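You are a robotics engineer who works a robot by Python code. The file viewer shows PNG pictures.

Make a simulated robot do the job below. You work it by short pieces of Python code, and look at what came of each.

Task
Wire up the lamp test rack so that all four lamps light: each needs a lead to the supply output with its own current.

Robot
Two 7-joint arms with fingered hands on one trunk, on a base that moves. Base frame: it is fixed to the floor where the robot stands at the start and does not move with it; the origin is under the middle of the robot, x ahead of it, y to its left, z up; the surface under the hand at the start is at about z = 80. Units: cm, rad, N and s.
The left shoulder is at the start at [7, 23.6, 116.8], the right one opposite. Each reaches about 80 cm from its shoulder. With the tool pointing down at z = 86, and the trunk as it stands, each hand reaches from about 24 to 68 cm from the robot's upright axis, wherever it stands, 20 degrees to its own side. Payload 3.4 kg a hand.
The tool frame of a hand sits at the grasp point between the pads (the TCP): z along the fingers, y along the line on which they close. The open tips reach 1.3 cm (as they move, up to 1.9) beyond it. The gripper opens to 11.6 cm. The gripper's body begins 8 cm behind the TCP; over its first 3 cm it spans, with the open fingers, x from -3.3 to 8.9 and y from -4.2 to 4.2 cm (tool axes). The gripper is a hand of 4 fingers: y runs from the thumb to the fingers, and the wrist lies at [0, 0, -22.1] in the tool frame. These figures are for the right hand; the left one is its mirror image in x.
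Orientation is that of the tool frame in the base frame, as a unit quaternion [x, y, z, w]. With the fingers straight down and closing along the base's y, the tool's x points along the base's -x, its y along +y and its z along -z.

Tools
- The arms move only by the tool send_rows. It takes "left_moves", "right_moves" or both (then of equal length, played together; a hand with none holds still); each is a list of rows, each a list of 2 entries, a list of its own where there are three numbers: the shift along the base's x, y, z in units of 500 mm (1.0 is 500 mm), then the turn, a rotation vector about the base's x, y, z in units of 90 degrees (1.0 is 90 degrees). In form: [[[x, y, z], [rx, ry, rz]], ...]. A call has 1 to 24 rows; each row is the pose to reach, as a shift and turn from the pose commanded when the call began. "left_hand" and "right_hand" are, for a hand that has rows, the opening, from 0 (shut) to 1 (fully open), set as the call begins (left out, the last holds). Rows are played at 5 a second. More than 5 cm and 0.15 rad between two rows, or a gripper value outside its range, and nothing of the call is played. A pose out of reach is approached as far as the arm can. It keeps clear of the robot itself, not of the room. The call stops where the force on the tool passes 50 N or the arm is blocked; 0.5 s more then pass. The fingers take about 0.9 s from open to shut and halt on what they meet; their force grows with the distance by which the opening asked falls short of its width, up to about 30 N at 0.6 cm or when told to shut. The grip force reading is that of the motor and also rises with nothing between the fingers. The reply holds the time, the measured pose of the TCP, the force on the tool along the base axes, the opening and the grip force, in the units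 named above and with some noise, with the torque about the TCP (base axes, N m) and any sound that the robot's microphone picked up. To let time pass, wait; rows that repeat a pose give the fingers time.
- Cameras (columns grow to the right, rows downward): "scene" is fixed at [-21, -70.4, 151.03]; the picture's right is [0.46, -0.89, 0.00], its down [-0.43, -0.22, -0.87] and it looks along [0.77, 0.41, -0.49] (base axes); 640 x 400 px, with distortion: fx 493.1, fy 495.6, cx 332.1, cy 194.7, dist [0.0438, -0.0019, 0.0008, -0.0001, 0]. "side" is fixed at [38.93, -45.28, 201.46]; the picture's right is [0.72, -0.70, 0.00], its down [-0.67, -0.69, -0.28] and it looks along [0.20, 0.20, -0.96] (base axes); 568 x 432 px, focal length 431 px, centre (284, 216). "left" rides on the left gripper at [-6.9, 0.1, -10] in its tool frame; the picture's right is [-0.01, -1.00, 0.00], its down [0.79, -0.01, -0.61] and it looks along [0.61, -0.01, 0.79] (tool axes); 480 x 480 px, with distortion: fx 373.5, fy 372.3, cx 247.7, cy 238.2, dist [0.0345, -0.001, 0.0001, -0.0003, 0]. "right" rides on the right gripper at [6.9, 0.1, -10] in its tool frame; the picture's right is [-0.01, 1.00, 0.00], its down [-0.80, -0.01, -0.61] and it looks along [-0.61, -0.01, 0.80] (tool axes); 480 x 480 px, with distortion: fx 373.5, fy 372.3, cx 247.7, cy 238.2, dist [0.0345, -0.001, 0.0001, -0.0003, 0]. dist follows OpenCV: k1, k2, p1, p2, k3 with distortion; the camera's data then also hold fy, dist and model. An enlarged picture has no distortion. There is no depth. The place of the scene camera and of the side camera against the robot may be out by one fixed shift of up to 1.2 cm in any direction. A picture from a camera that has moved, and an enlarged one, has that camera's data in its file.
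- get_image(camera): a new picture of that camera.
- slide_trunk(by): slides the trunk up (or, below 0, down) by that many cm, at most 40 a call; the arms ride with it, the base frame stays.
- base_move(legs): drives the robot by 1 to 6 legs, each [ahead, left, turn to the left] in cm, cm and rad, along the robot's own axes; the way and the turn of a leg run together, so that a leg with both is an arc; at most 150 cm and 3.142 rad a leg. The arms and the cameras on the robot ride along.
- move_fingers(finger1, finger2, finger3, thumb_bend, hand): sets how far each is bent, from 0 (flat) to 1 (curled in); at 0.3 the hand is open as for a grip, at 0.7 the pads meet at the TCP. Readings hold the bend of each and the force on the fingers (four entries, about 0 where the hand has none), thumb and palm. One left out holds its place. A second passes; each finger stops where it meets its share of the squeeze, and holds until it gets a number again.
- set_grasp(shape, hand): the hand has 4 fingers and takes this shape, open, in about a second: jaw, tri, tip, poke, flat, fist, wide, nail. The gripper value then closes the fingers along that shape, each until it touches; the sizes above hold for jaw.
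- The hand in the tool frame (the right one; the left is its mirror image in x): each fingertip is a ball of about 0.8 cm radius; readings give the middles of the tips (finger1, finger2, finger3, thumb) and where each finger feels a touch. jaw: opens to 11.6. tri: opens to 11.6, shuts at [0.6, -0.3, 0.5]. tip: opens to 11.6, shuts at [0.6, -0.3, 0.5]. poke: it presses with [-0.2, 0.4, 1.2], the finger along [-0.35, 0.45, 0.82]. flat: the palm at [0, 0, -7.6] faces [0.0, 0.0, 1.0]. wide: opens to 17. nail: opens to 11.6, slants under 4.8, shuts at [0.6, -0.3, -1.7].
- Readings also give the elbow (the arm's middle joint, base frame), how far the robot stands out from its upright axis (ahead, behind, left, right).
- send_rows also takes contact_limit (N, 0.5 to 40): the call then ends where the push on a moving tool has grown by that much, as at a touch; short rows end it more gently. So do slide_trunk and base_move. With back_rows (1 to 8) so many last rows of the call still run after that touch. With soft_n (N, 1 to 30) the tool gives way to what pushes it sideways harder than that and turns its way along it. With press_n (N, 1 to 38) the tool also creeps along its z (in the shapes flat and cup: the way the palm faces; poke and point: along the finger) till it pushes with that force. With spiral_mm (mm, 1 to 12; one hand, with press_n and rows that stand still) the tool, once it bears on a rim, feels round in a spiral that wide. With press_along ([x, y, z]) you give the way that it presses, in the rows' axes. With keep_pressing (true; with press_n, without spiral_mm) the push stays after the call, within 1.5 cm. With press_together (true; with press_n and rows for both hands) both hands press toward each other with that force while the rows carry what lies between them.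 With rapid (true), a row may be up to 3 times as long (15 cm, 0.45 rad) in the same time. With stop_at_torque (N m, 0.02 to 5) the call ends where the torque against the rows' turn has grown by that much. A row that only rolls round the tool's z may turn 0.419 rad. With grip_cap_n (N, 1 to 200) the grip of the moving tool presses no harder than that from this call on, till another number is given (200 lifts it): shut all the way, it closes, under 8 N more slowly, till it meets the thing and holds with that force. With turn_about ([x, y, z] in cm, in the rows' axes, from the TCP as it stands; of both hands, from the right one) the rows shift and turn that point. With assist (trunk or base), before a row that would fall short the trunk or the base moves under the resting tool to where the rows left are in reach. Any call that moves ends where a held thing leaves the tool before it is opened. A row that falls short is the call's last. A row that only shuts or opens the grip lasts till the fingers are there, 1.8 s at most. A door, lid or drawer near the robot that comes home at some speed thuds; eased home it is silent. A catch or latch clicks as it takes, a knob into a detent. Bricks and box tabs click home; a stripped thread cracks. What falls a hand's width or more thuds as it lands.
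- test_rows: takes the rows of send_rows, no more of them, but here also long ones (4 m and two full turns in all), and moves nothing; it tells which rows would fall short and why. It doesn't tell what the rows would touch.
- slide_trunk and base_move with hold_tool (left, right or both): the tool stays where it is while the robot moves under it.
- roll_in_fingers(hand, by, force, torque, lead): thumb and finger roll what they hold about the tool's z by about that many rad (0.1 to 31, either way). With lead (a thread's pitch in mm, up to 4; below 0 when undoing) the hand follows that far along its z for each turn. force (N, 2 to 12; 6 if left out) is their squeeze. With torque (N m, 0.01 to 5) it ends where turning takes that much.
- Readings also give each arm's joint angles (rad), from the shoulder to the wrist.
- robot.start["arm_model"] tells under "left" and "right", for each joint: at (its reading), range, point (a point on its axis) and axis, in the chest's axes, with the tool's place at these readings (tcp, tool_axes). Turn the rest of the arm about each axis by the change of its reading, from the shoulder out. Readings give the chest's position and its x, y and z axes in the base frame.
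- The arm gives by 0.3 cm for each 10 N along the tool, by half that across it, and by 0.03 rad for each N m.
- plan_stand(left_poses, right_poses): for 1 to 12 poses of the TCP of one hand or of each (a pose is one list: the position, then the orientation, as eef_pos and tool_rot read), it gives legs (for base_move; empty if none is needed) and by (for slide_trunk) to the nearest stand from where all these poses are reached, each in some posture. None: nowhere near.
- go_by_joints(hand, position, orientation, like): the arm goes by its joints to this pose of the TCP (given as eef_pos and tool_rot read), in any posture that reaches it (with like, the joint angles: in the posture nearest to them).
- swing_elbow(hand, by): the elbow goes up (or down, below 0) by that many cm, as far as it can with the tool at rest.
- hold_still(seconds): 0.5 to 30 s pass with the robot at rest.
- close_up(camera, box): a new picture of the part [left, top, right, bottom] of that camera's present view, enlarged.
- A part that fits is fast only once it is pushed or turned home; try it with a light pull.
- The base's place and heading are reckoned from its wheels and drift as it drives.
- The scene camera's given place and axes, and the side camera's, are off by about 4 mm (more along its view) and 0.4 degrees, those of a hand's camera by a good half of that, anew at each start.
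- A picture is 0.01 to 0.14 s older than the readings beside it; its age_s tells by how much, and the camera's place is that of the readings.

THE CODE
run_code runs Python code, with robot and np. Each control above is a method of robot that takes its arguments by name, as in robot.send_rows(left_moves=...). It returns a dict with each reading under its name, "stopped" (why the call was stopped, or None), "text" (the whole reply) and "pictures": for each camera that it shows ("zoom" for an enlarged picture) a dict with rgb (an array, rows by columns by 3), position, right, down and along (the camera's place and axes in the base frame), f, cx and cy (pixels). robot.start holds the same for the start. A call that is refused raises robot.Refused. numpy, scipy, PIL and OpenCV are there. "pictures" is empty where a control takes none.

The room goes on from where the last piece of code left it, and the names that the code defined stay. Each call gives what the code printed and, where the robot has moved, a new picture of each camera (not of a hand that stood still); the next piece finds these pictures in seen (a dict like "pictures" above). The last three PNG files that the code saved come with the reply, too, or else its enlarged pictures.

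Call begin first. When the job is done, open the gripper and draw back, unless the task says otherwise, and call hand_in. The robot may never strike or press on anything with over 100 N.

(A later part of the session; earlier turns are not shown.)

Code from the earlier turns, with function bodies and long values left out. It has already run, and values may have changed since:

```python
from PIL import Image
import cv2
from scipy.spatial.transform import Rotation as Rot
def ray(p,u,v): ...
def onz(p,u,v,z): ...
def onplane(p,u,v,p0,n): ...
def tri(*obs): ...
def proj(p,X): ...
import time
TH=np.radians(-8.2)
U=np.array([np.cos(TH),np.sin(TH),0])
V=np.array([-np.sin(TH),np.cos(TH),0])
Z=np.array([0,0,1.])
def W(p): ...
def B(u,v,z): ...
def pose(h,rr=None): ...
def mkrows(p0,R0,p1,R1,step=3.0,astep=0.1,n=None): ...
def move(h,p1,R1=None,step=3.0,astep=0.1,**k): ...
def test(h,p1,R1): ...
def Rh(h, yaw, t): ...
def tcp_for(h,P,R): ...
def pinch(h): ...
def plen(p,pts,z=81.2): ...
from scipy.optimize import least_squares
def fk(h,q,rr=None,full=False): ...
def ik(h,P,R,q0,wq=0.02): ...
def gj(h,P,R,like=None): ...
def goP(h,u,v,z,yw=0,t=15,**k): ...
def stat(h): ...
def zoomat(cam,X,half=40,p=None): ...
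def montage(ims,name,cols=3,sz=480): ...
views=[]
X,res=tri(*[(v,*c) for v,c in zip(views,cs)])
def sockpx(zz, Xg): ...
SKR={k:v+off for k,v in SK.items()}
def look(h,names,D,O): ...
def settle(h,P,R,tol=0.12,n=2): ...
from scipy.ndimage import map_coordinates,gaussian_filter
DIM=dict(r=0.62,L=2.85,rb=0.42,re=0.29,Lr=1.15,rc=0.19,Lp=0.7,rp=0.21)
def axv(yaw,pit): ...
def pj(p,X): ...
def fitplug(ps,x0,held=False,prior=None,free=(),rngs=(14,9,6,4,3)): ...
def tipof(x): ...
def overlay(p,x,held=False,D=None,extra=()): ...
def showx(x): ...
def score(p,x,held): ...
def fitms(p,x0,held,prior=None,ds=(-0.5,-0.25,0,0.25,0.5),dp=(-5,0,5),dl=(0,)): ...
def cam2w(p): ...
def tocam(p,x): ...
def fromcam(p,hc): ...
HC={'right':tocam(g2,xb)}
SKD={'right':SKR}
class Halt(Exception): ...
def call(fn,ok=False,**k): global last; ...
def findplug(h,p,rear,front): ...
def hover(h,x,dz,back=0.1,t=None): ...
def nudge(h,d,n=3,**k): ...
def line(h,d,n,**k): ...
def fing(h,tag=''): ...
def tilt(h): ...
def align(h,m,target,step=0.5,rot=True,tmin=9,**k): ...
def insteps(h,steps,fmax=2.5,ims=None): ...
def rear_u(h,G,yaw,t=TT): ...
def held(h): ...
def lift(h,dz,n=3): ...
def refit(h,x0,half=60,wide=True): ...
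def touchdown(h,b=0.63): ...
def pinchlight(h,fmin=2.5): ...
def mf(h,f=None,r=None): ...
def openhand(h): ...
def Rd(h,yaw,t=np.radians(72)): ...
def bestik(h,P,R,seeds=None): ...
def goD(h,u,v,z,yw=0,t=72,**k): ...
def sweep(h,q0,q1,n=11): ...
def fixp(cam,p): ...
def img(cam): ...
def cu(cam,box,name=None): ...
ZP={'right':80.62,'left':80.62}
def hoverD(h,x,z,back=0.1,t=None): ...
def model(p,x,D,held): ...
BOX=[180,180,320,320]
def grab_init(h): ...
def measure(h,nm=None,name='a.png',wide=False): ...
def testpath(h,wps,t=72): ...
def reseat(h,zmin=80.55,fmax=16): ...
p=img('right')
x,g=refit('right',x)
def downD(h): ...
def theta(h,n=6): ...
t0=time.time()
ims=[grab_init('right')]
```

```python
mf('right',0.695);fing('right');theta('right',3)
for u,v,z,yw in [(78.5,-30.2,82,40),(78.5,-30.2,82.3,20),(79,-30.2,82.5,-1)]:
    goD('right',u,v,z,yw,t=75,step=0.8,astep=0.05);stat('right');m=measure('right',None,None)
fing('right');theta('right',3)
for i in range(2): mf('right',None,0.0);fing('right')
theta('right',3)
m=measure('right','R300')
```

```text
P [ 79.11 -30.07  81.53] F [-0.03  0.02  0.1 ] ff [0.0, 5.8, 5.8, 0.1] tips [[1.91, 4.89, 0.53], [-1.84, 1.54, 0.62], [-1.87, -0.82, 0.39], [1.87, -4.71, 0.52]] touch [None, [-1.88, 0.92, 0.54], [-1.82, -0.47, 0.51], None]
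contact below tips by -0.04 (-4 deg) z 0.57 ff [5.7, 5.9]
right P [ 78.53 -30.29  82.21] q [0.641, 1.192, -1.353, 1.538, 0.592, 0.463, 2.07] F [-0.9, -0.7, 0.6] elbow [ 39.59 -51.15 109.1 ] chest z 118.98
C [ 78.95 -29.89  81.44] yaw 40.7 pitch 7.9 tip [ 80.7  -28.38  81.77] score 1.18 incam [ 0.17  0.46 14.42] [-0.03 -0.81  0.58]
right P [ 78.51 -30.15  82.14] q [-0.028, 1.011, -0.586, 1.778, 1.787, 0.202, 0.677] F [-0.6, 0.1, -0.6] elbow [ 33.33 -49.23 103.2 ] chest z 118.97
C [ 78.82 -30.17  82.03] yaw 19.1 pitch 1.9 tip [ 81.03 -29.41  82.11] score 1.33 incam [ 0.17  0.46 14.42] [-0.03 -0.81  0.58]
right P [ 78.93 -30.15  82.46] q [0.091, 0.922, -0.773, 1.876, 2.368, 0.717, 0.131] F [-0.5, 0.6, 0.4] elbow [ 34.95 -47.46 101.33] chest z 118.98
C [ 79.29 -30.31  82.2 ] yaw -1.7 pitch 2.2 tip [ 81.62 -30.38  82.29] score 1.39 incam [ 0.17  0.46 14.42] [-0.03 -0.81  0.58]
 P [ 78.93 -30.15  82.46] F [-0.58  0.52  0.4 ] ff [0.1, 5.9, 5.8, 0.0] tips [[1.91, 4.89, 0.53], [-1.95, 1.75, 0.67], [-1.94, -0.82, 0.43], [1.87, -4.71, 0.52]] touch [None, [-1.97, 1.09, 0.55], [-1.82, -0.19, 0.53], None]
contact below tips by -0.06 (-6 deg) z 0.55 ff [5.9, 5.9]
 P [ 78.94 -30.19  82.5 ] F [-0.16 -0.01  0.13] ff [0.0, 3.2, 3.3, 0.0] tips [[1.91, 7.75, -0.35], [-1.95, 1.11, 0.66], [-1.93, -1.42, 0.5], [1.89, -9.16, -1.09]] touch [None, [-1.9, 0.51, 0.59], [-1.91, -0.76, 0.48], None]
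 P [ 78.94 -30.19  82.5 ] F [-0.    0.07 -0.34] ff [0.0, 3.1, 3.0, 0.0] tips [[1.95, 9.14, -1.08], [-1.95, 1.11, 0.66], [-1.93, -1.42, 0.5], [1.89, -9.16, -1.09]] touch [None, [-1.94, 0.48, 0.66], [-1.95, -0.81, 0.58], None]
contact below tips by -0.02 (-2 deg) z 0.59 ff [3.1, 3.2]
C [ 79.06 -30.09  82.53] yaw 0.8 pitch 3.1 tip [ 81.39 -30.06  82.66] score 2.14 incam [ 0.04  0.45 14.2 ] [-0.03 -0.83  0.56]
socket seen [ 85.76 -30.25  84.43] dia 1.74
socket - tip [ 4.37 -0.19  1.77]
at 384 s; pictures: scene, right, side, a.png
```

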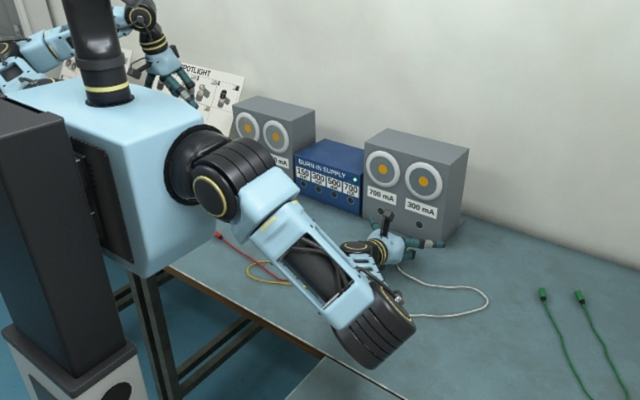

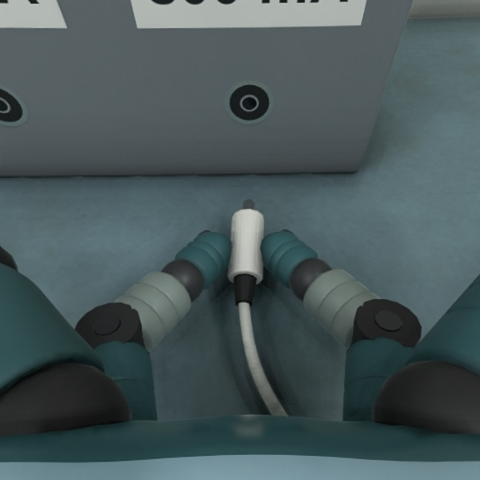

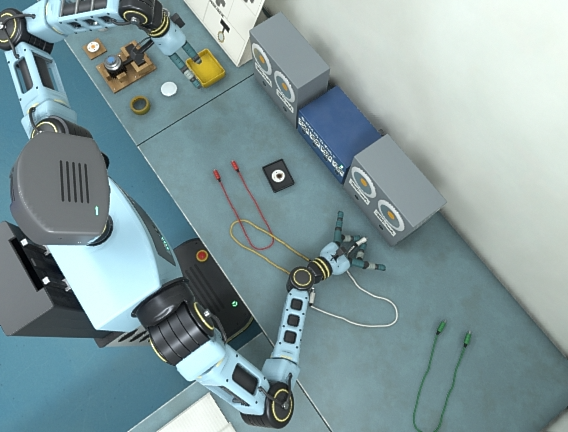

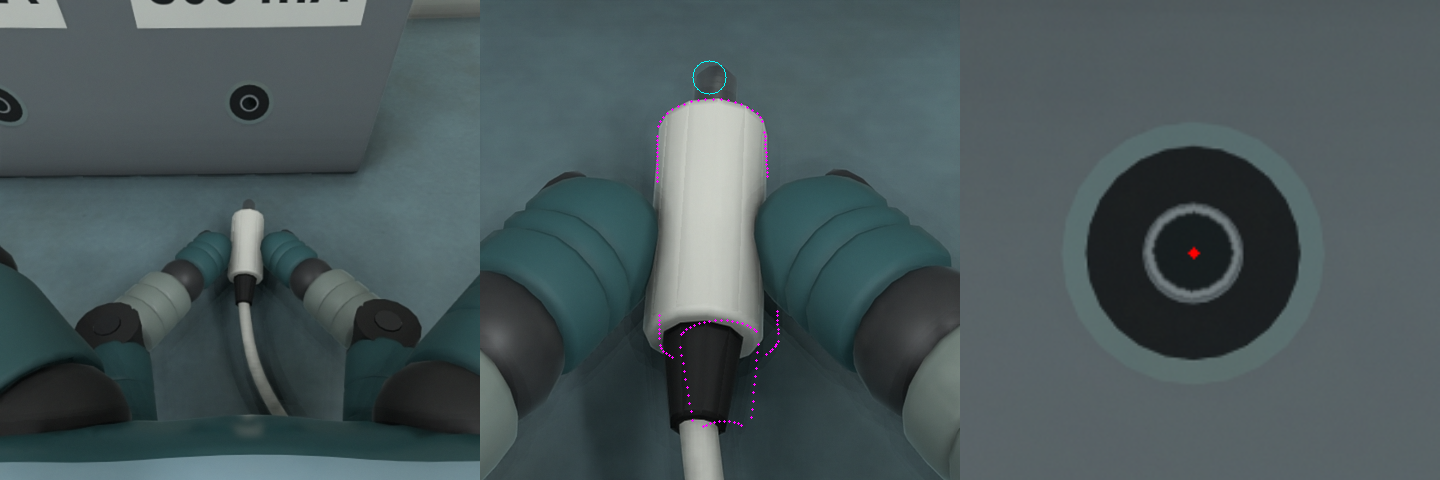

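```python
def fitg(p,x0,held,prior=None,rng=0.7,ay=12):
    im=gaussian_filter(np.sqrt(p['rgb'].astype(np.float32)),(2,2,0))
    gy,gx=np.gradient(im,axis=(0,1));H,Wd=im.shape[:2]
    dist=(x0[:3]-p['position'])@p['along'];k=p['f']/dist
    sh=np.arange(-rng*k,rng*k+1,3.0);DX,DY=[a.ravel() for a in np.meshgrid(sh,sh)];c=[]
    for dy in np.arange(-ay,ay+.1,2):
        x=np.array(x0,float);x[3]+=np.radians(dy);P,N=model(p,x,DIM,held)
        ix=np.clip(np.round(P[None,:,0]+DX[:,None]-.5).astype(int),0,Wd-1);iy=np.clip(np.round(P[None,:,1]+DY[:,None]-.5).astype(int),0,H-1)
        g=np.linalg.norm(gx[iy,ix]*N[None,:,0,None]+gy[iy,ix]*N[None,:,1,None],axis=-1)
        sc_=np.minimum(g,0.8).mean(1);j=sc_.argmax();c.append((sc_[j],x,DX[j],DY[j]))
    c.sort(key=lambda t:-t[0]);best=None
    for s_,x,dx,dy in c[:3]:
        x=x.copy();q=pj(p,x[:3])+[dx,dy];o,d=ray(p,*q);x[:3]=o+d*np.linalg.norm(x[:3]-o)
        for dp in (0,-4,4) if held else (0,):
            y=x.copy();y[4]+=np.radians(dp)
            y,_,e=fitplug([p],y,held,prior,rngs=(9,6,4,3));s=score(p,y,held)
            if best is None or s>best[1]: best=(y,s)
    return best
def measure(h,nm=None,name='a.png'):
    p=img(h);g=cu(h,BOX);x0=fromcam(g,HC[h])
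    x,s=fitg(g,x0,True)
    if s>2.0: HC[h]=tocam(g,x)
    out=dict(x=x,tip=tipof(x),g=g,s=s)
    print(showx(x),'tip',W(out['tip']),'score',round(s,2),'incam',HC[h][0],HC[h][1])
    ims=[p['rgb']];ex=[]
    if nm:
        S=SKD[h][nm];zz=zoomat(h,S,50,p);px,im,dia=sockpx(zz,S)
        if px is not None:
            S2=onplane(zz,*px,S,U);print('socket seen',W(S2),'dia',round(dia,2));out['S']=S2;out['obs']=(zz,*px)
        else: out['S']=S;print('socket not fitted')
        print('socket - tip',W(out['S']-out['tip']));ex=[out['S']];ims.append(im)
    ims.insert(1,overlay(g,x,True,extra=ex))
    if name: montage(ims,name,cols=len(ims))
    return out
def refit(h,x0,half=60):
    g=zoomat(h,x0[:3],half)
    pr=lambda y:np.array([(y[2]-ZP[h])*60,y[4]*150])
    x,s=fitg(g,x0,False,pr,rng=1.0)
    print('on table',showx(x),'score',round(s,2))
    if s<1.5:
        Image.fromarray(overlay(g,x)).save('c.png');raise Halt('bad fit')
    return x,g
def align(h,m,target,step=0.5,rot=True,tr=(64,77),**k):
    p,R=pose(h);dR=Rot.identity()
    if rot:
        dR=Rot.from_rotvec(Z*(TH-m['x'][3]))
        t=np.degrees(np.arcsin((dR*R).apply([0,0,1])@U))
        dp=np.clip(np.degrees(m['x'][4]),t-tr[1],t-tr[0])
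        dR=Rot.from_rotvec(V*np.radians(dp))*dR
    return move(h,target+dR.apply(p-m['tip']),dR*R,step=step,astep=0.04,**k)
mf('right',0.705);fing('right')
t0=time.time();m=measure('right','R300',None);print(time.time()-t0);ob=[m['obs']]
align('right',m,m['S']-U*3.5);m=measure('right','R300',None);ob.append(m['obs'])
align('right',m,m['S']-U*1.3);m=measure('right','R300');ob.append(m['obs'])
print(tilt('right'),W(tri(*ob)[0]),tri(*ob)[1]);fing('right')
zs=cu('scene',[395,205,445,245],'b.png')
```

```text
P [ 78.93 -30.19  82.5 ] F [-0.    0.08  0.16] ff [0.0, 6.5, 6.7, 0.0] tips [[1.88, 9.21, -1.06], [-1.93, 0.95, 0.53], [-1.9, -1.5, 0.67], [1.89, -9.16, -1.09]] touch [None, [-1.97, 0.4, 0.63], [-1.87, -0.95, 0.7], None]
C [ 79.24 -29.92  82.38] yaw -7.3 pitch 4.2 tip [ 81.56 -30.21  82.55] score 3.75 incam [-0.14  0.4  14.42] [ 0.11 -0.84  0.54]
socket seen [ 85.76 -30.25  84.42] dia 1.7
socket - tip [ 4.2  -0.03  1.87]
5.236532926559448
C [ 80.07 -30.34  84.35] yaw -1.6 pitch 2.0 tip [ 82.41 -30.4   84.43] score 3.85 incam [-0.2   0.4  14.52] [ 0.13 -0.85  0.51]
socket seen [ 85.76 -30.35  84.46] dia 1.74
socket - tip [3.35 0.05 0.02]
C [ 82.18 -30.18  84.61] yaw 0.2 pitch -0.1 tip [ 84.52 -30.17  84.6 ] score 4.0 incam [-0.2   0.4  14.51] [ 0.13 -0.85  0.51]
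socket seen [ 85.76 -30.36  84.59] dia 1.72
socket - tip [ 1.24 -0.18 -0.02]
67.05422817089628 [ 86.11 -30.3   84.17] [0.05, 0.03, 0.02]
 P [ 81.85 -30.48  84.78] F [-0.24 -0.44 -0.3 ] ff [0.1, 6.7, 6.7, 0.0] tips [[1.88, 9.21, -1.06], [-1.93, 0.95, 0.53], [-1.9, -1.5, 0.67], [1.89, -9.16, -1.09]] touch [None, [-1.85, 0.28, 0.66], [-1.96, -1.02, 0.63], None]
at 388 s; pictures: scene, right, side, a.png, b.png
```

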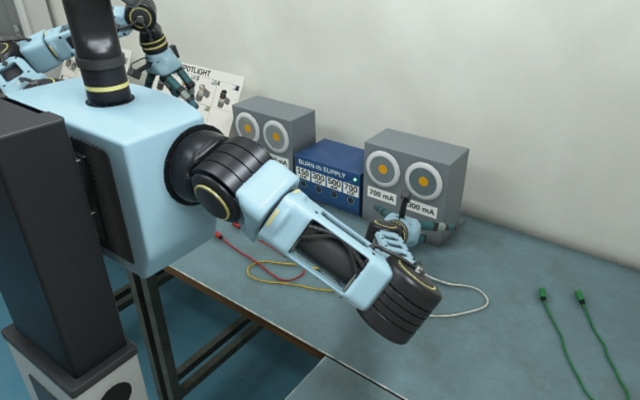

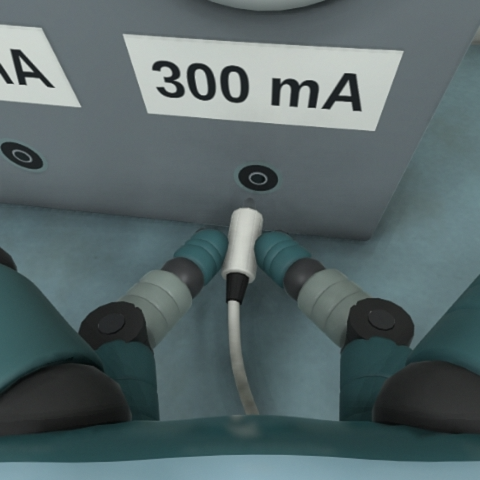

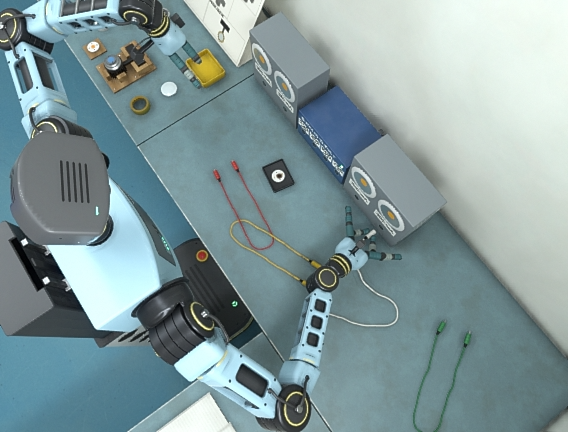

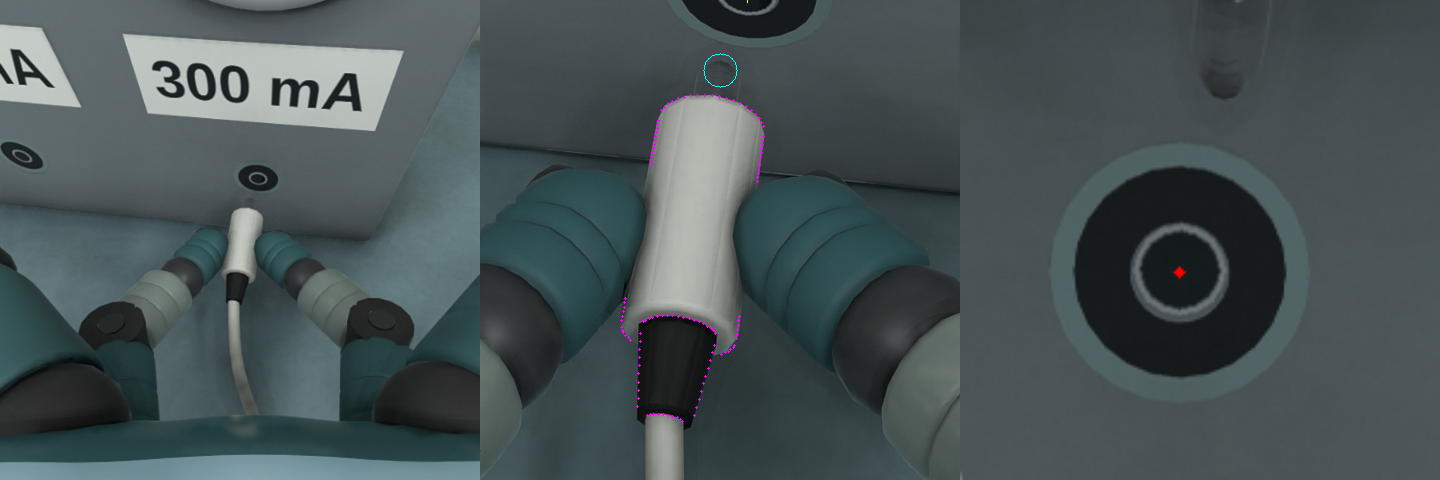

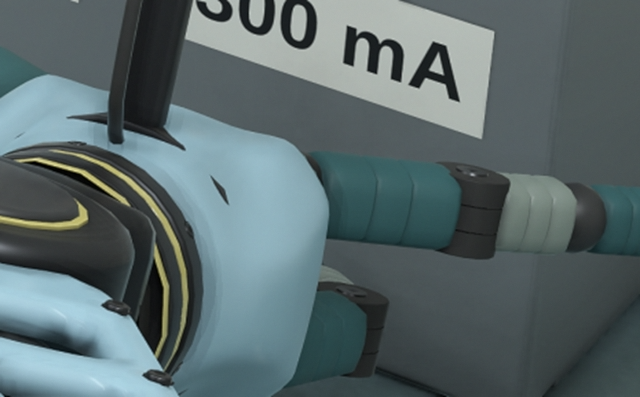

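```python
def faceu(h,vs,u0=85.9,name=None,ztab=80.0):
    g=cu(h,[60,60,420,420]);im=gaussian_filter(g['rgb'].astype(float).mean(2),0.7);out=[];I=g['rgb'].copy()
    for v in vs:
        us=np.arange(u0-1.2,u0+1.2,0.02);pr=0
        for dv in np.linspace(-0.4,0.4,9):
            P=pj(g,np.array([B(u,v+dv,ztab) for u in us]));pr=pr+map_coordinates(im,[P[:,1]-.5,P[:,0]-.5],order=1,mode='nearest')
        d=pr-gaussian_filter(pr,12);k=d.argmin();out.append(us[k]);cv2.circle(I,tuple(np.round(pj(g,B(us[k],v,ztab))).astype(int)),2,(255,0,0),-1)
    if name: Image.fromarray(I).resize((960,960)).save(name)
    return np.array(out)
fu=faceu('right',[-34,-33,-27,-26,-25,-24],name='a.png');print(fu)
for u in [85.76,85.9,86.0,86.1,86.2]: print(u,[W(onplane(*o,B(u,0,0),U)) for o in ob])
```

```text
[86.02 85.98 85.98 86.02 86.02 86.04]
85.76 [array([ 85.76, -30.25,  84.42]), array([ 85.76, -30.35,  84.46]), array([ 85.76, -30.36,  84.59])]
85.9 [array([ 85.9 , -30.25,  84.33]), array([ 85.9 , -30.34,  84.33]), array([ 85.9 , -30.34,  84.42])]
86.0 [array([ 86.  , -30.25,  84.26]), array([ 86.  , -30.33,  84.24]), array([ 86.  , -30.33,  84.3 ])]
86.1 [array([ 86.1 , -30.25,  84.2 ]), array([ 86.1 , -30.32,  84.14]), array([ 86.1 , -30.32,  84.18])]
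86.2 [array([ 86.2 , -30.26,  84.13]), array([ 86.2 , -30.31,  84.05]), array([ 86.2 , -30.31,  84.06])]
at 388 s; pictures: a.png
```

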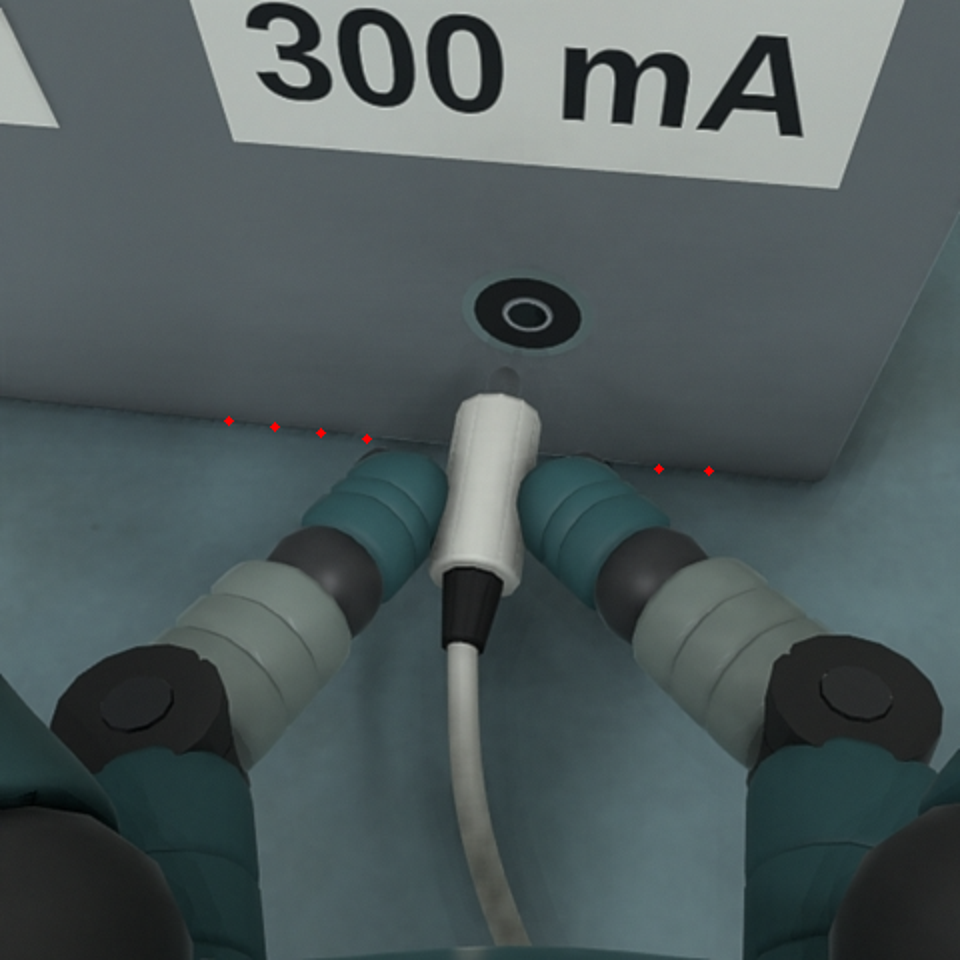

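```python
for k in SKR: SKR[k]=B(86.0,W(SKR[k])[1],84.28)
SKR['R300']=B(86.0,-30.3,84.28)
def insteps(h,steps,fmax=2.5,ims=None,dirv=None):
    ims=[] if ims is None else ims
    for d in steps:
        dv=U*d if np.isscalar(d) else np.array(d)
        rows=[[list(map(float,dv*k/50)),[0,0,0]] for k in (0.5,1,1,1,1)]
        rr=call('send_rows',ok=True,**{h+'_moves':rows});F=W(rr.get(h+'_mean force',rr[h+'_ft_force']))
        g=cu(h,[185,160,325,300+20][:2]+[345,320]);x,s=fitms(g,fromcam(g,HC[h]),True,ds=(0,),dp=(0,))
        if s<2.2: x,s=fitg(g,fromcam(g,HC[h]),True,rng=0.4,ay=6)
        if s>2: HC[h]=tocam(g,x)
        snd=[l for l in rr['text'].split('\n') if 'sound' in l or 'click' in l or 'hear' in l]
        t=rr.get(h+'_touch');tx=np.mean([abs(t[1][0]),abs(t[2][0])])-1.9 if t and t[1] and t[2] else np.nan
        print('P',W(pinch(h)),'F',F,'ff',rr[h+'_finger forces'][1:3],'dx %.2f'%tx,'| tip',W(tipof(x)),f'yaw {np.degrees(x[3]-TH):.1f} pitch {np.degrees(x[4]):.1f}',HC[h][0],snd)
        ims.append(overlay(g,x,True))
        if -F[0]>fmax or rr.get('stopped'): break
    return ims
m=measure('right','R300',None)
align('right',m,m['S']-U*0.8,rot=False);m=measure('right','R300',None)
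d=m['S']-m['tip'];d-=U*(d@U)
ims=insteps('right',[d+U*0.3,0.15,0.15,0.15,0.15,0.15],1.0);montage(ims,'a.png')
```

```text
C [ 82.18 -30.18  84.6 ] yaw 0.2 pitch -0.1 tip [ 84.52 -30.17  84.6 ] score 4.04 incam [-0.2   0.4  14.51] [ 0.13 -0.85  0.51]
socket seen [ 86.   -30.33  84.3 ] dia 1.77
socket - tip [ 1.48 -0.16 -0.3 ]
C [ 82.63 -30.46  84.11] yaw 0.2 pitch -0.1 tip [ 84.97 -30.45  84.1 ] score 4.02 incam [-0.21  0.4  14.51] [ 0.13 -0.85  0.51]
socket seen [ 86.   -30.35  83.96] dia 1.79
socket - tip [ 1.03  0.1  -0.15]
P [ 82.64 -30.65  84.33] F [-0.17 -0.22 -0.02] ff [6.7, 6.7] dx 0.01 | tip [ 85.31 -30.28  84.11] yaw 0.2 pitch -0.2 [-0.21  0.4  14.51] []
P [ 82.81 -30.54  84.26] F [ 0.09 -0.22 -0.01] ff [6.5, 6.7] dx 0.04 | tip [ 85.53 -30.26  84.02] yaw 0.1 pitch 0.0 [-0.2   0.4  14.52] []
P [ 83.09 -30.54  84.31] F [ 0.31 -0.06 -0.29] ff [6.6, 6.7] dx 0.00 | tip [ 85.59 -30.36  83.92] yaw 0.3 pitch -0.2 [-0.21  0.4  14.49] []
P [ 83.03 -30.66  84.16] F [-2.05 -0.05 -0.1 ] ff [6.8, 7.1] dx -0.03 | tip [ 85.74 -30.36  84.05] yaw 0.4 pitch -1.1 [-0.25  0.44 14.5 ] []
at 393 s; pictures: scene, right, side, a.png
```

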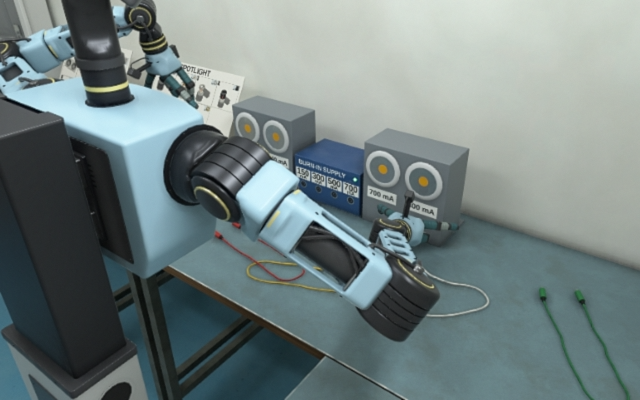

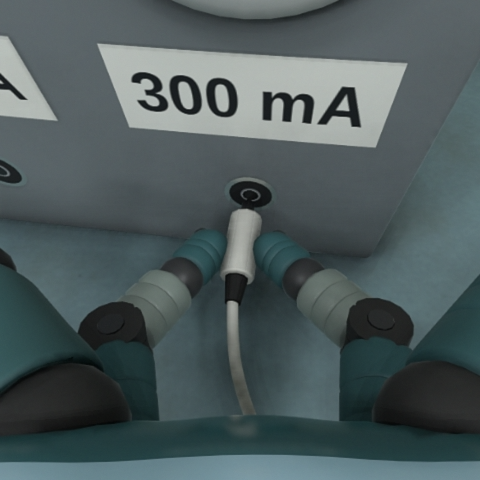

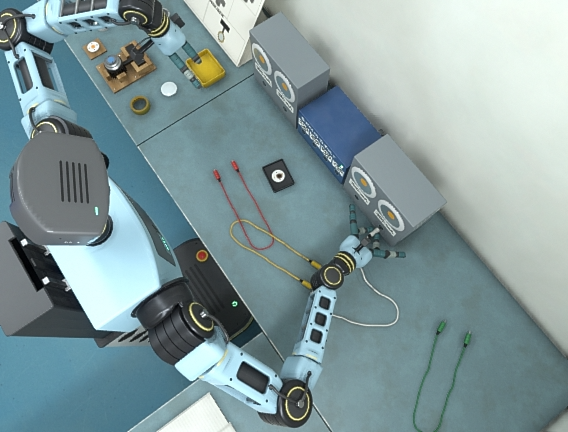

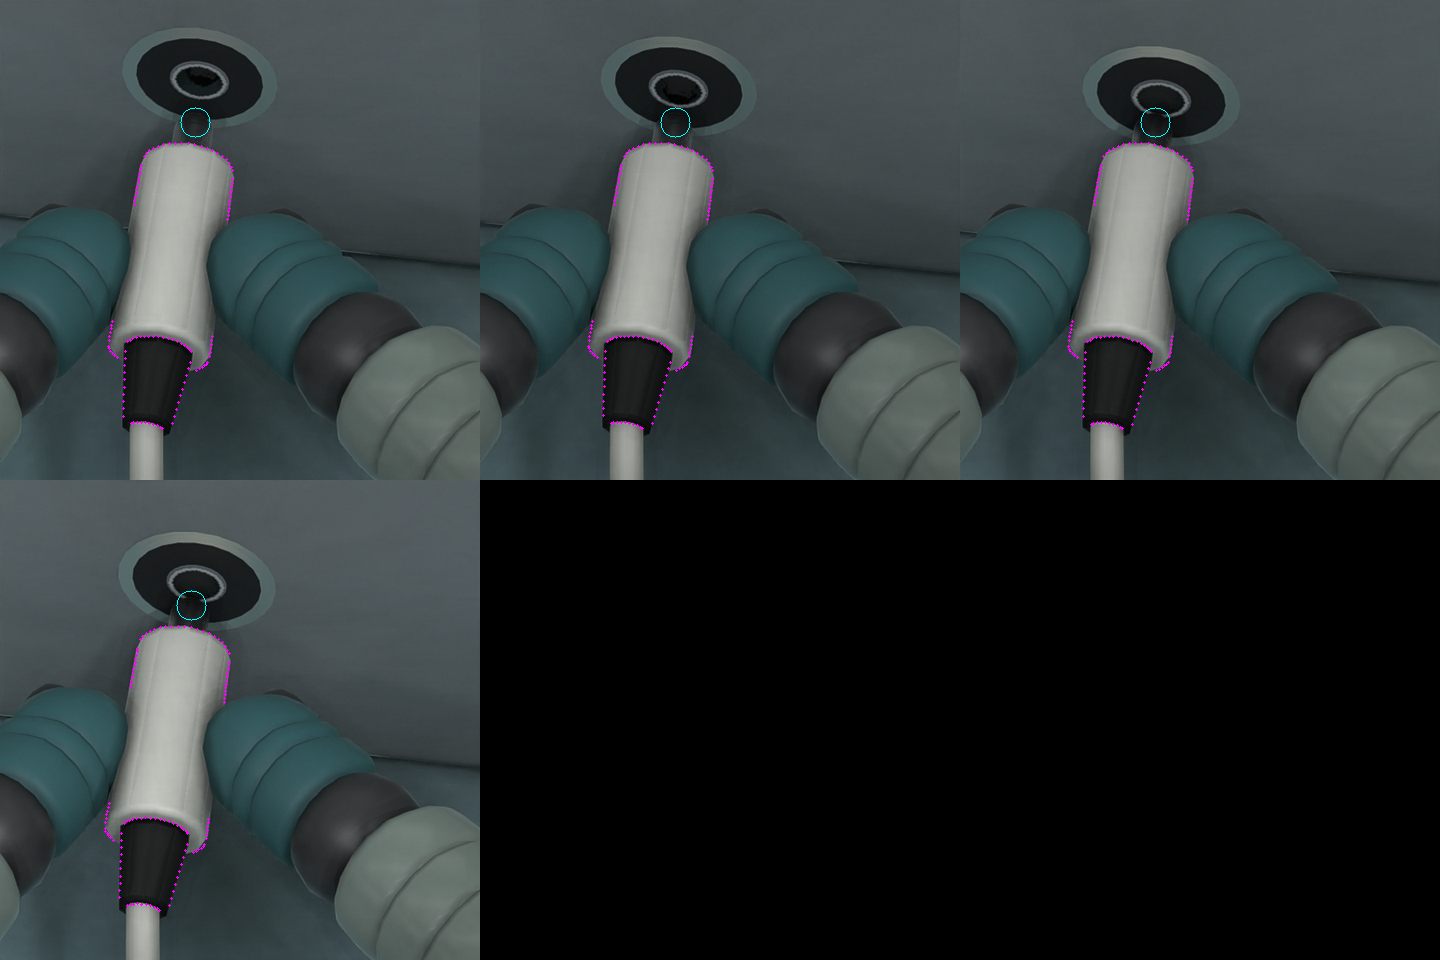

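```python
RS=0.885
def fitsock(p,S0,R0=None,free_r=False):
    # black disc's edge and the outer ring's edge; the lower part may be hidden by the plug
    im=gaussian_filter(np.sqrt(p['rgb'].astype(float)).mean(2),1.0);S=np.array(S0,float);R0=R0 or RS
    ph=np.radians(np.linspace(-125,125,101));dirs=np.outer(np.sin(ph),V)+np.outer(np.cos(ph),Z)
    # coarse search
    g2=gaussian_filter(im,1.5);best=None
    def val(I,Q): return map_coordinates(I,[Q[...,1]-.5,Q[...,0]-.5],order=1,mode='nearest')
    o=np.arange(-0.8,0.81,0.04);DV,DZ=[a.ravel() for a in np.meshgrid(o,o)]
    C=S+DV[:,None]*V+DZ[:,None]*Z
    sc_=np.clip(val(g2,pj(p,C[:,None]+dirs[None]*(R0+0.08)))-val(g2,pj(p,C[:,None]+dirs[None]*(R0-0.1))),-3,3).mean(1)
    S=C[sc_.argmax()]
    for rg in (0.14,0.07,0.04):
        rs=R0+np.linspace(-rg,rg,41);Q=pj(p,S+dirs[:,None]*rs[None,:,None]);v=val(im,Q)
        st=max(1,int(round(0.015/(rs[1]-rs[0]))));d=v[:,2*st:]-v[:,:-2*st];k=d.argmax(1)+st;T=Q[np.arange(len(ph)),k];w=np.clip(d.max(1)/np.median(d.max(1)),0,1)
        def f(y):
            P=pj(p,y+dirs*R0);t=np.gradient(P,axis=0);t/=np.linalg.norm(t,axis=1)[:,None]
            return ((P-T)*np.c_[-t[:,1],t[:,0]]).sum(1)*w
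        s=least_squares(f,S,loss='soft_l1',f_scale=0.5);S=s.x
    return S,float(np.median(abs(s.fun))),pj(p,S+dirs*R0)
def rel(h,nm,show=None):
    g=cu(h,[175,160,325,310]);x0=fromcam(g,HC[h])
    x,s=fitms(g,x0,True,ds=(0,),dp=(0,))
    if s<3.0: x,s=max((x,s),fitg(g,x0,True,rng=0.5,ay=8),key=lambda t:t[1])
    if s>2: HC[h]=tocam(g,x)
    zz=zoomat(h,SKD[h][nm],42);S,e,P=fitsock(zz,SKD[h][nm]);tip=tipof(x)+zz['position']-g['position']
    d=W(S-tip);print('rel',d,'S',W(S),'e %.2f'%e,f'yaw {np.degrees(x[3]-TH):.1f} pitch {np.degrees(x[4]):.1f} score {s:.1f}','incam',HC[h][0])
    im=zz['rgb'].copy()
    for q in P[::3]: cv2.circle(im,tuple(np.round(q-.5).astype(int)),1,(255,0,255),-1)
    cv2.circle(im,tuple(np.round(pj(zz,tip)).astype(int)),int(DIM['rp']*zz['f']/((tip-zz['position'])@zz['along'])),(0,255,255),1)
    ims=[overlay(g,x,True),np.clip(im*1.6,0,255).astype(np.uint8)]
    if show is not None: show+=ims
    return dict(x=x,tip=tip,S=S,d=d,s=s)
ims=[];m=rel('right','R300',ims)
for o in ob: S_,e,_=fitsock(o[0],SKR['R300']);print(W(S_),e)
for v_ in views: S_,e,_=fitsock(v_,X);print(W(S_),e)
montage(ims,'a.png',cols=2)
```

```text
rel [ 0.04 -0.07  0.43] S [ 85.79 -30.43  84.48] e 0.23 yaw 0.5 pitch -1.0 score 4.1 incam [-0.25  0.43 14.5 ]
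[ 85.71 -30.25  84.45] 0.22097687534389746
[ 85.78 -30.34  84.44] 0.19688624813943892
[ 85.84 -30.35  84.49] 0.19562618683772187
[ 86.04 -30.16  84.15] 0.12841054683235684
[ 86.1  -30.17  84.08] 0.14806198339128865
[ 86.06 -30.12  83.95] 0.192890604518284
[ 86.06 -30.12  84.1 ] 0.17043675234424616
[ 86.12 -30.22  84.09] 0.22579648672402802
at 393 s; pictures: a.png
```

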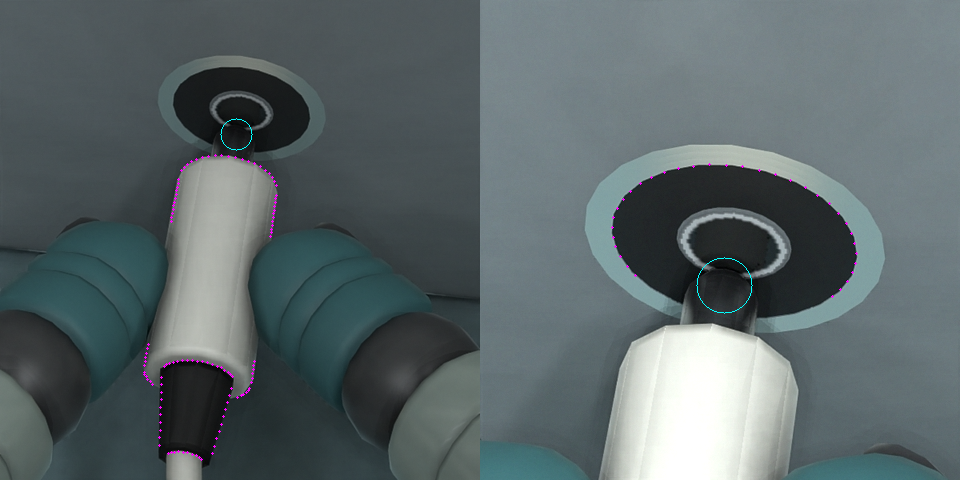

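```python
RS=0.897;DIM['rp']=0.26;DIM['Lp']=0.79
def step(h,d,n=5):
    dv=B(*d);rows=[[list(map(float,dv*k/50)),[0,0,0]] for k in [0.5]+[1]*(n-1)]
    rr=call('send_rows',ok=True,**{h+'_moves':rows});F=W(rr.get(h+'_mean force',rr[h+'_ft_force']))
    t=rr.get(h+'_touch');tx=np.mean([abs(t[1][0]),abs(t[2][0])])-1.9 if t and t[1] and t[2] else np.nan
    snd=[l for l in rr['text'].split('\n') if 'sound' in l or 'click' in l or 'hear' in l]
    print('  step',np.array(d),'F',F,'ff',rr[h+'_finger forces'][1:3],'dx %.2f'%tx,snd);return F
ims=[]
step('right',[-0.15,0,0]);m=rel('right','R300')
step('right',[0,m['d'][1],m['d'][2]]);m=rel('right','R300',ims)
if np.hypot(*m['d'][1:])>0.06: step('right',[0,m['d'][1],m['d'][2]]);m=rel('right','R300')
for i in range(5):
    F=step('right',[0.15,0,0]);m=rel('right','R300',ims if i in (1,4) else None)
    if F[0]<-1.5: m=rel('right','R300',ims);break
montage(ims,'a.png',cols=2)
```

```text
step [-0.15  0.    0.  ] F [-0.01 -0.06 -0.11] ff [6.8, 6.7] dx 0.01 []
rel [ 0.25 -0.08  0.2 ] S [ 85.86 -30.2   84.3 ] e 0.23 yaw -0.4 pitch 0.1 score 4.1 incam [-0.24  0.41 14.5 ]
  step [ 0.   -0.08  0.2 ] F [-0.2   0.04 -0.16] ff [6.8, 6.8] dx -0.02 []
rel [0.32 0.04 0.08] S [ 85.85 -30.35  84.27] e 0.23 yaw -0.4 pitch 0.2 score 4.1 incam [-0.24  0.41 14.52]
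  step [0.   0.04 0.08] F [ 0.16 -0.45 -0.18] ff [6.7, 6.8] dx -0.01 []
rel [ 0.37 -0.   -0.06] S [ 85.89 -30.38  84.2 ] e 0.22 yaw -0.3 pitch 0.2 score 4.0 incam [-0.24  0.41 14.51]
  step [0.15 0.   0.  ] F [-0.47  0.22  0.47] ff [6.9, 6.8] dx -0.05 []
rel [ 0.16  0.03 -0.2 ] S [ 85.82 -30.39  84.22] e 0.19 yaw -0.2 pitch 3.0 score 4.1 incam [-0.25  0.4  14.5 ]
  step [0.15 0.   0.  ] F [-1.45  0.05 -0.1 ] ff [7.0, 6.9] dx 0.02 []
rel [ 0.13  0.03 -0.21] S [ 85.87 -30.22  84.19] e 0.23 yaw -0.6 pitch 3.0 score 4.0 incam [-0.25  0.42 14.49]
  step [0.15 0.   0.  ] F [-2.96 -0.22  0.26] ff [7.1, 7.2] dx 0.02 []
rel [ 0.05  0.03 -0.2 ] S [ 85.92 -30.33  84.28] e 0.23 yaw -1.2 pitch 3.0 score 4.0 incam [-0.28  0.44 14.48]
rel [ 0.05  0.03 -0.2 ] S [ 85.92 -30.33  84.28] e 0.22 yaw -1.2 pitch 3.0 score 4.1 incam [-0.28  0.44 14.48]
at 400 s; pictures: scene, side, a.png
```

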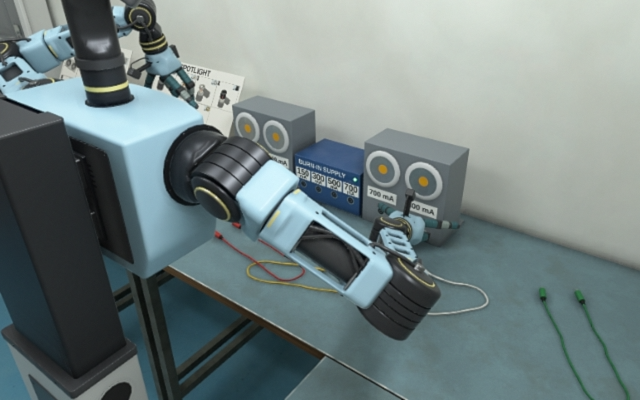

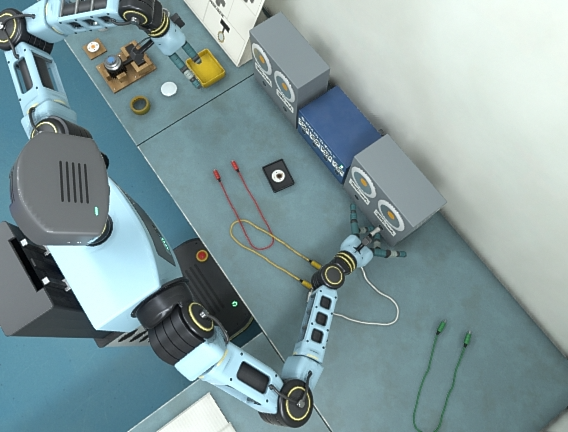

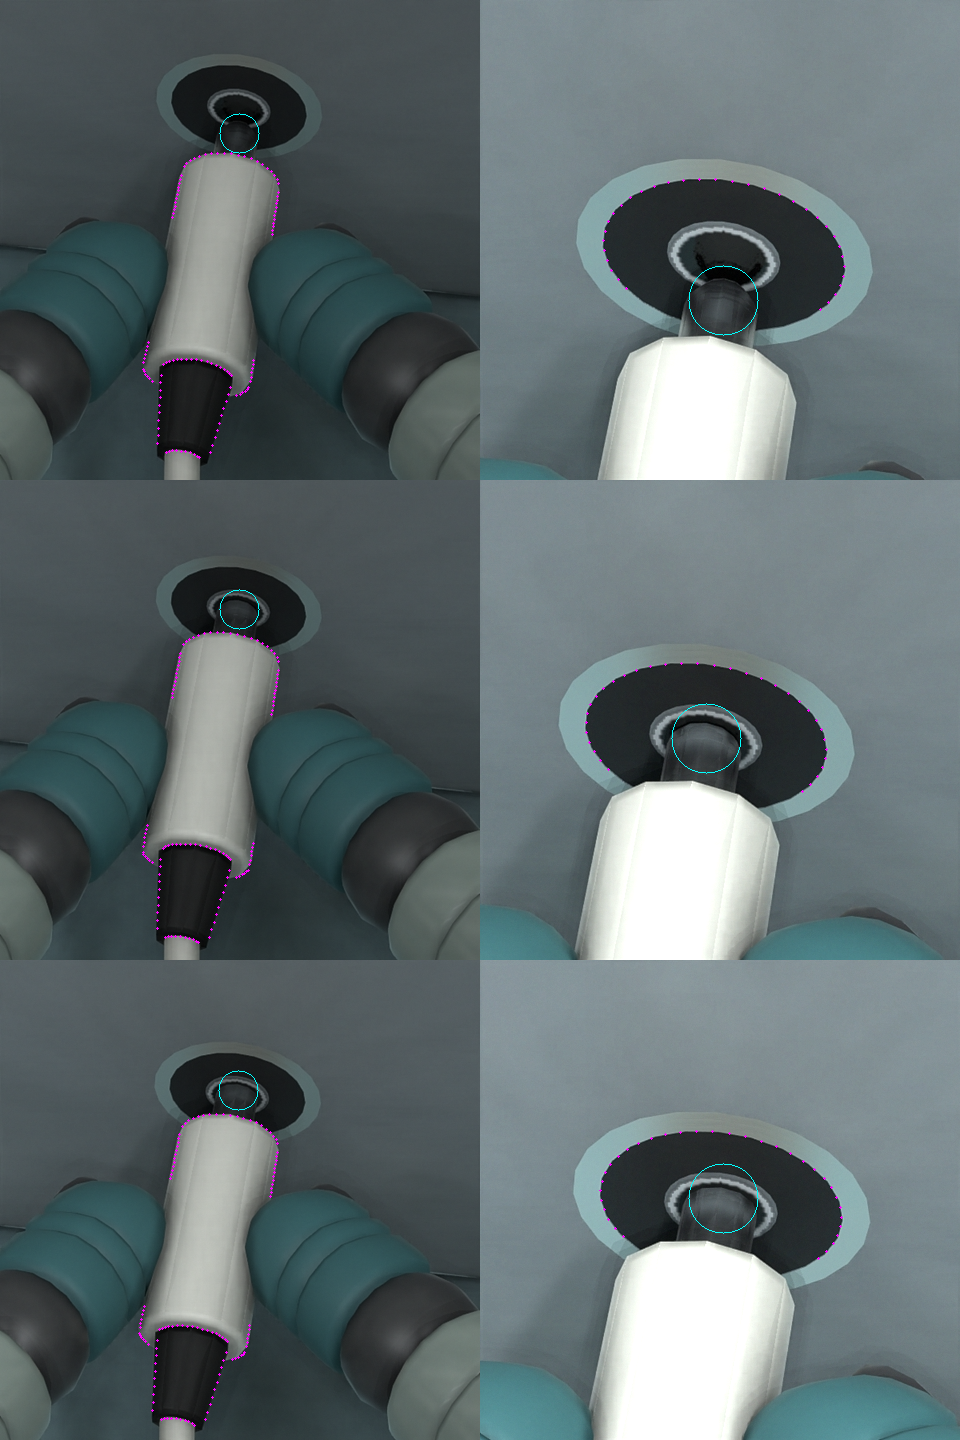

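```python
ims=[]
for i in range(10):
    F=step('right',[0.15,0.03 if i<2 else 0,0.05 if i<2 else 0]);m=rel('right','R300',ims if i in (1,3) else None)
    if F[0]<-8 or abs(np.degrees(m['x'][3]-TH))>7 or abs(np.degrees(m['x'][4]))>8 or m['d'][0]<-0.7: break
m=rel('right','R300',ims)
montage(ims,'a.png',cols=2)
```

```text
step [0.15 0.03 0.05] F [-3.35 -0.5  -0.2 ] ff [7.9, 7.2] dx 0.01 []
rel [ 0.02  0.02 -0.22] S [ 85.87 -30.34  84.2 ] e 0.25 yaw -3.6 pitch 3.5 score 4.1 incam [-0.29  0.45 14.45]
  step [0.15 0.03 0.05] F [-5.43 -0.25 -0.04] ff [8.0, 7.4] dx -0.02 []
rel [-0.12  0.02 -0.2 ] S [ 85.81 -30.32  84.26] e 0.24 yaw -5.4 pitch 1.5 score 4.1 incam [-0.35  0.49 14.45]
  step [0.15 0.   0.  ] F [-6.33 -0.56 -0.23] ff [8.7, 7.4] dx 0.00 []
rel [-0.15  0.02 -0.19] S [ 85.87 -30.37  84.34] e 0.22 yaw -6.3 pitch 0.0 score 4.1 incam [-0.38  0.53 14.44]
  step [0.15 0.   0.  ] F [-4.71  0.56  0.2 ] ff [3.6, 5.0] dx 0.00 []
rel [-0.14  0.03 -0.29] S [ 85.95 -30.35  84.23] e 0.23 yaw 5.0 pitch 5.8 score 3.1 incam [ 0.1   1.06 14.27]
  step [0.15 0.   0.  ] F [-3.23  1.59  0.52] ff [3.6, 5.3] dx 0.06 []
rel [-0.14  0.03 -0.28] S [ 85.95 -30.34  84.23] e 0.23 yaw 5.0 pitch 5.9 score 3.0 incam [ 0.06  1.07 14.27]
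  step [0.15 0.   0.  ] F [-4.34  1.06  1.15] ff [4.1, 5.3] dx 0.04 []
rel [-0.15  0.03 -0.28] S [ 85.81 -30.28  84.2 ] e 0.24 yaw 4.9 pitch 6.2 score 3.0 incam [ 0.07  1.1  14.24]
  step [0.15 0.   0.  ] F [-5.54  1.43  0.92] ff [4.0, 6.2] dx 0.04 []
rel [-0.14  0.03 -0.29] S [ 85.93 -30.27  84.24] e 0.26 yaw 5.1 pitch 6.3 score 2.9 incam [ 0.02  1.17 14.2 ]
  step [0.15 0.   0.  ] F [-5.93  0.83  1.69] ff [4.2, 5.8] dx 0.10 []
rel [-0.16  0.06 -0.28] S [ 85.89 -30.26  84.2 ] e 0.23 yaw 4.7 pitch 6.6 score 2.8 incam [ 0.02  1.31 14.15]
  step [0.15 0.   0.  ] F [-7.84  0.49  1.59] ff [6.3, 6.0] dx -0.02 []
rel [-0.16  0.11 -0.3 ] S [ 85.92 -30.27  84.32] e 0.28 yaw 3.7 pitch 7.2 score 2.8 incam [ 0.03  1.36 14.14]
  step [0.15 0.   0.  ] F [-10.99  -0.39  -0.34] ff [9.7, 6.4] dx -0.07 []
rel [-0.15  0.13 -0.31] S [ 85.94 -30.34  84.27] e 0.28 yaw 3.3 pitch 6.5 score 2.7 incam [-0.01  1.41 14.09]
rel [-0.15  0.13 -0.32] S [ 85.94 -30.34  84.26] e 0.27 yaw 3.4 pitch 6.6 score 2.7 incam [-0.01  1.41 14.09]
at 412 s; pictures: scene, right, side, a.png
```

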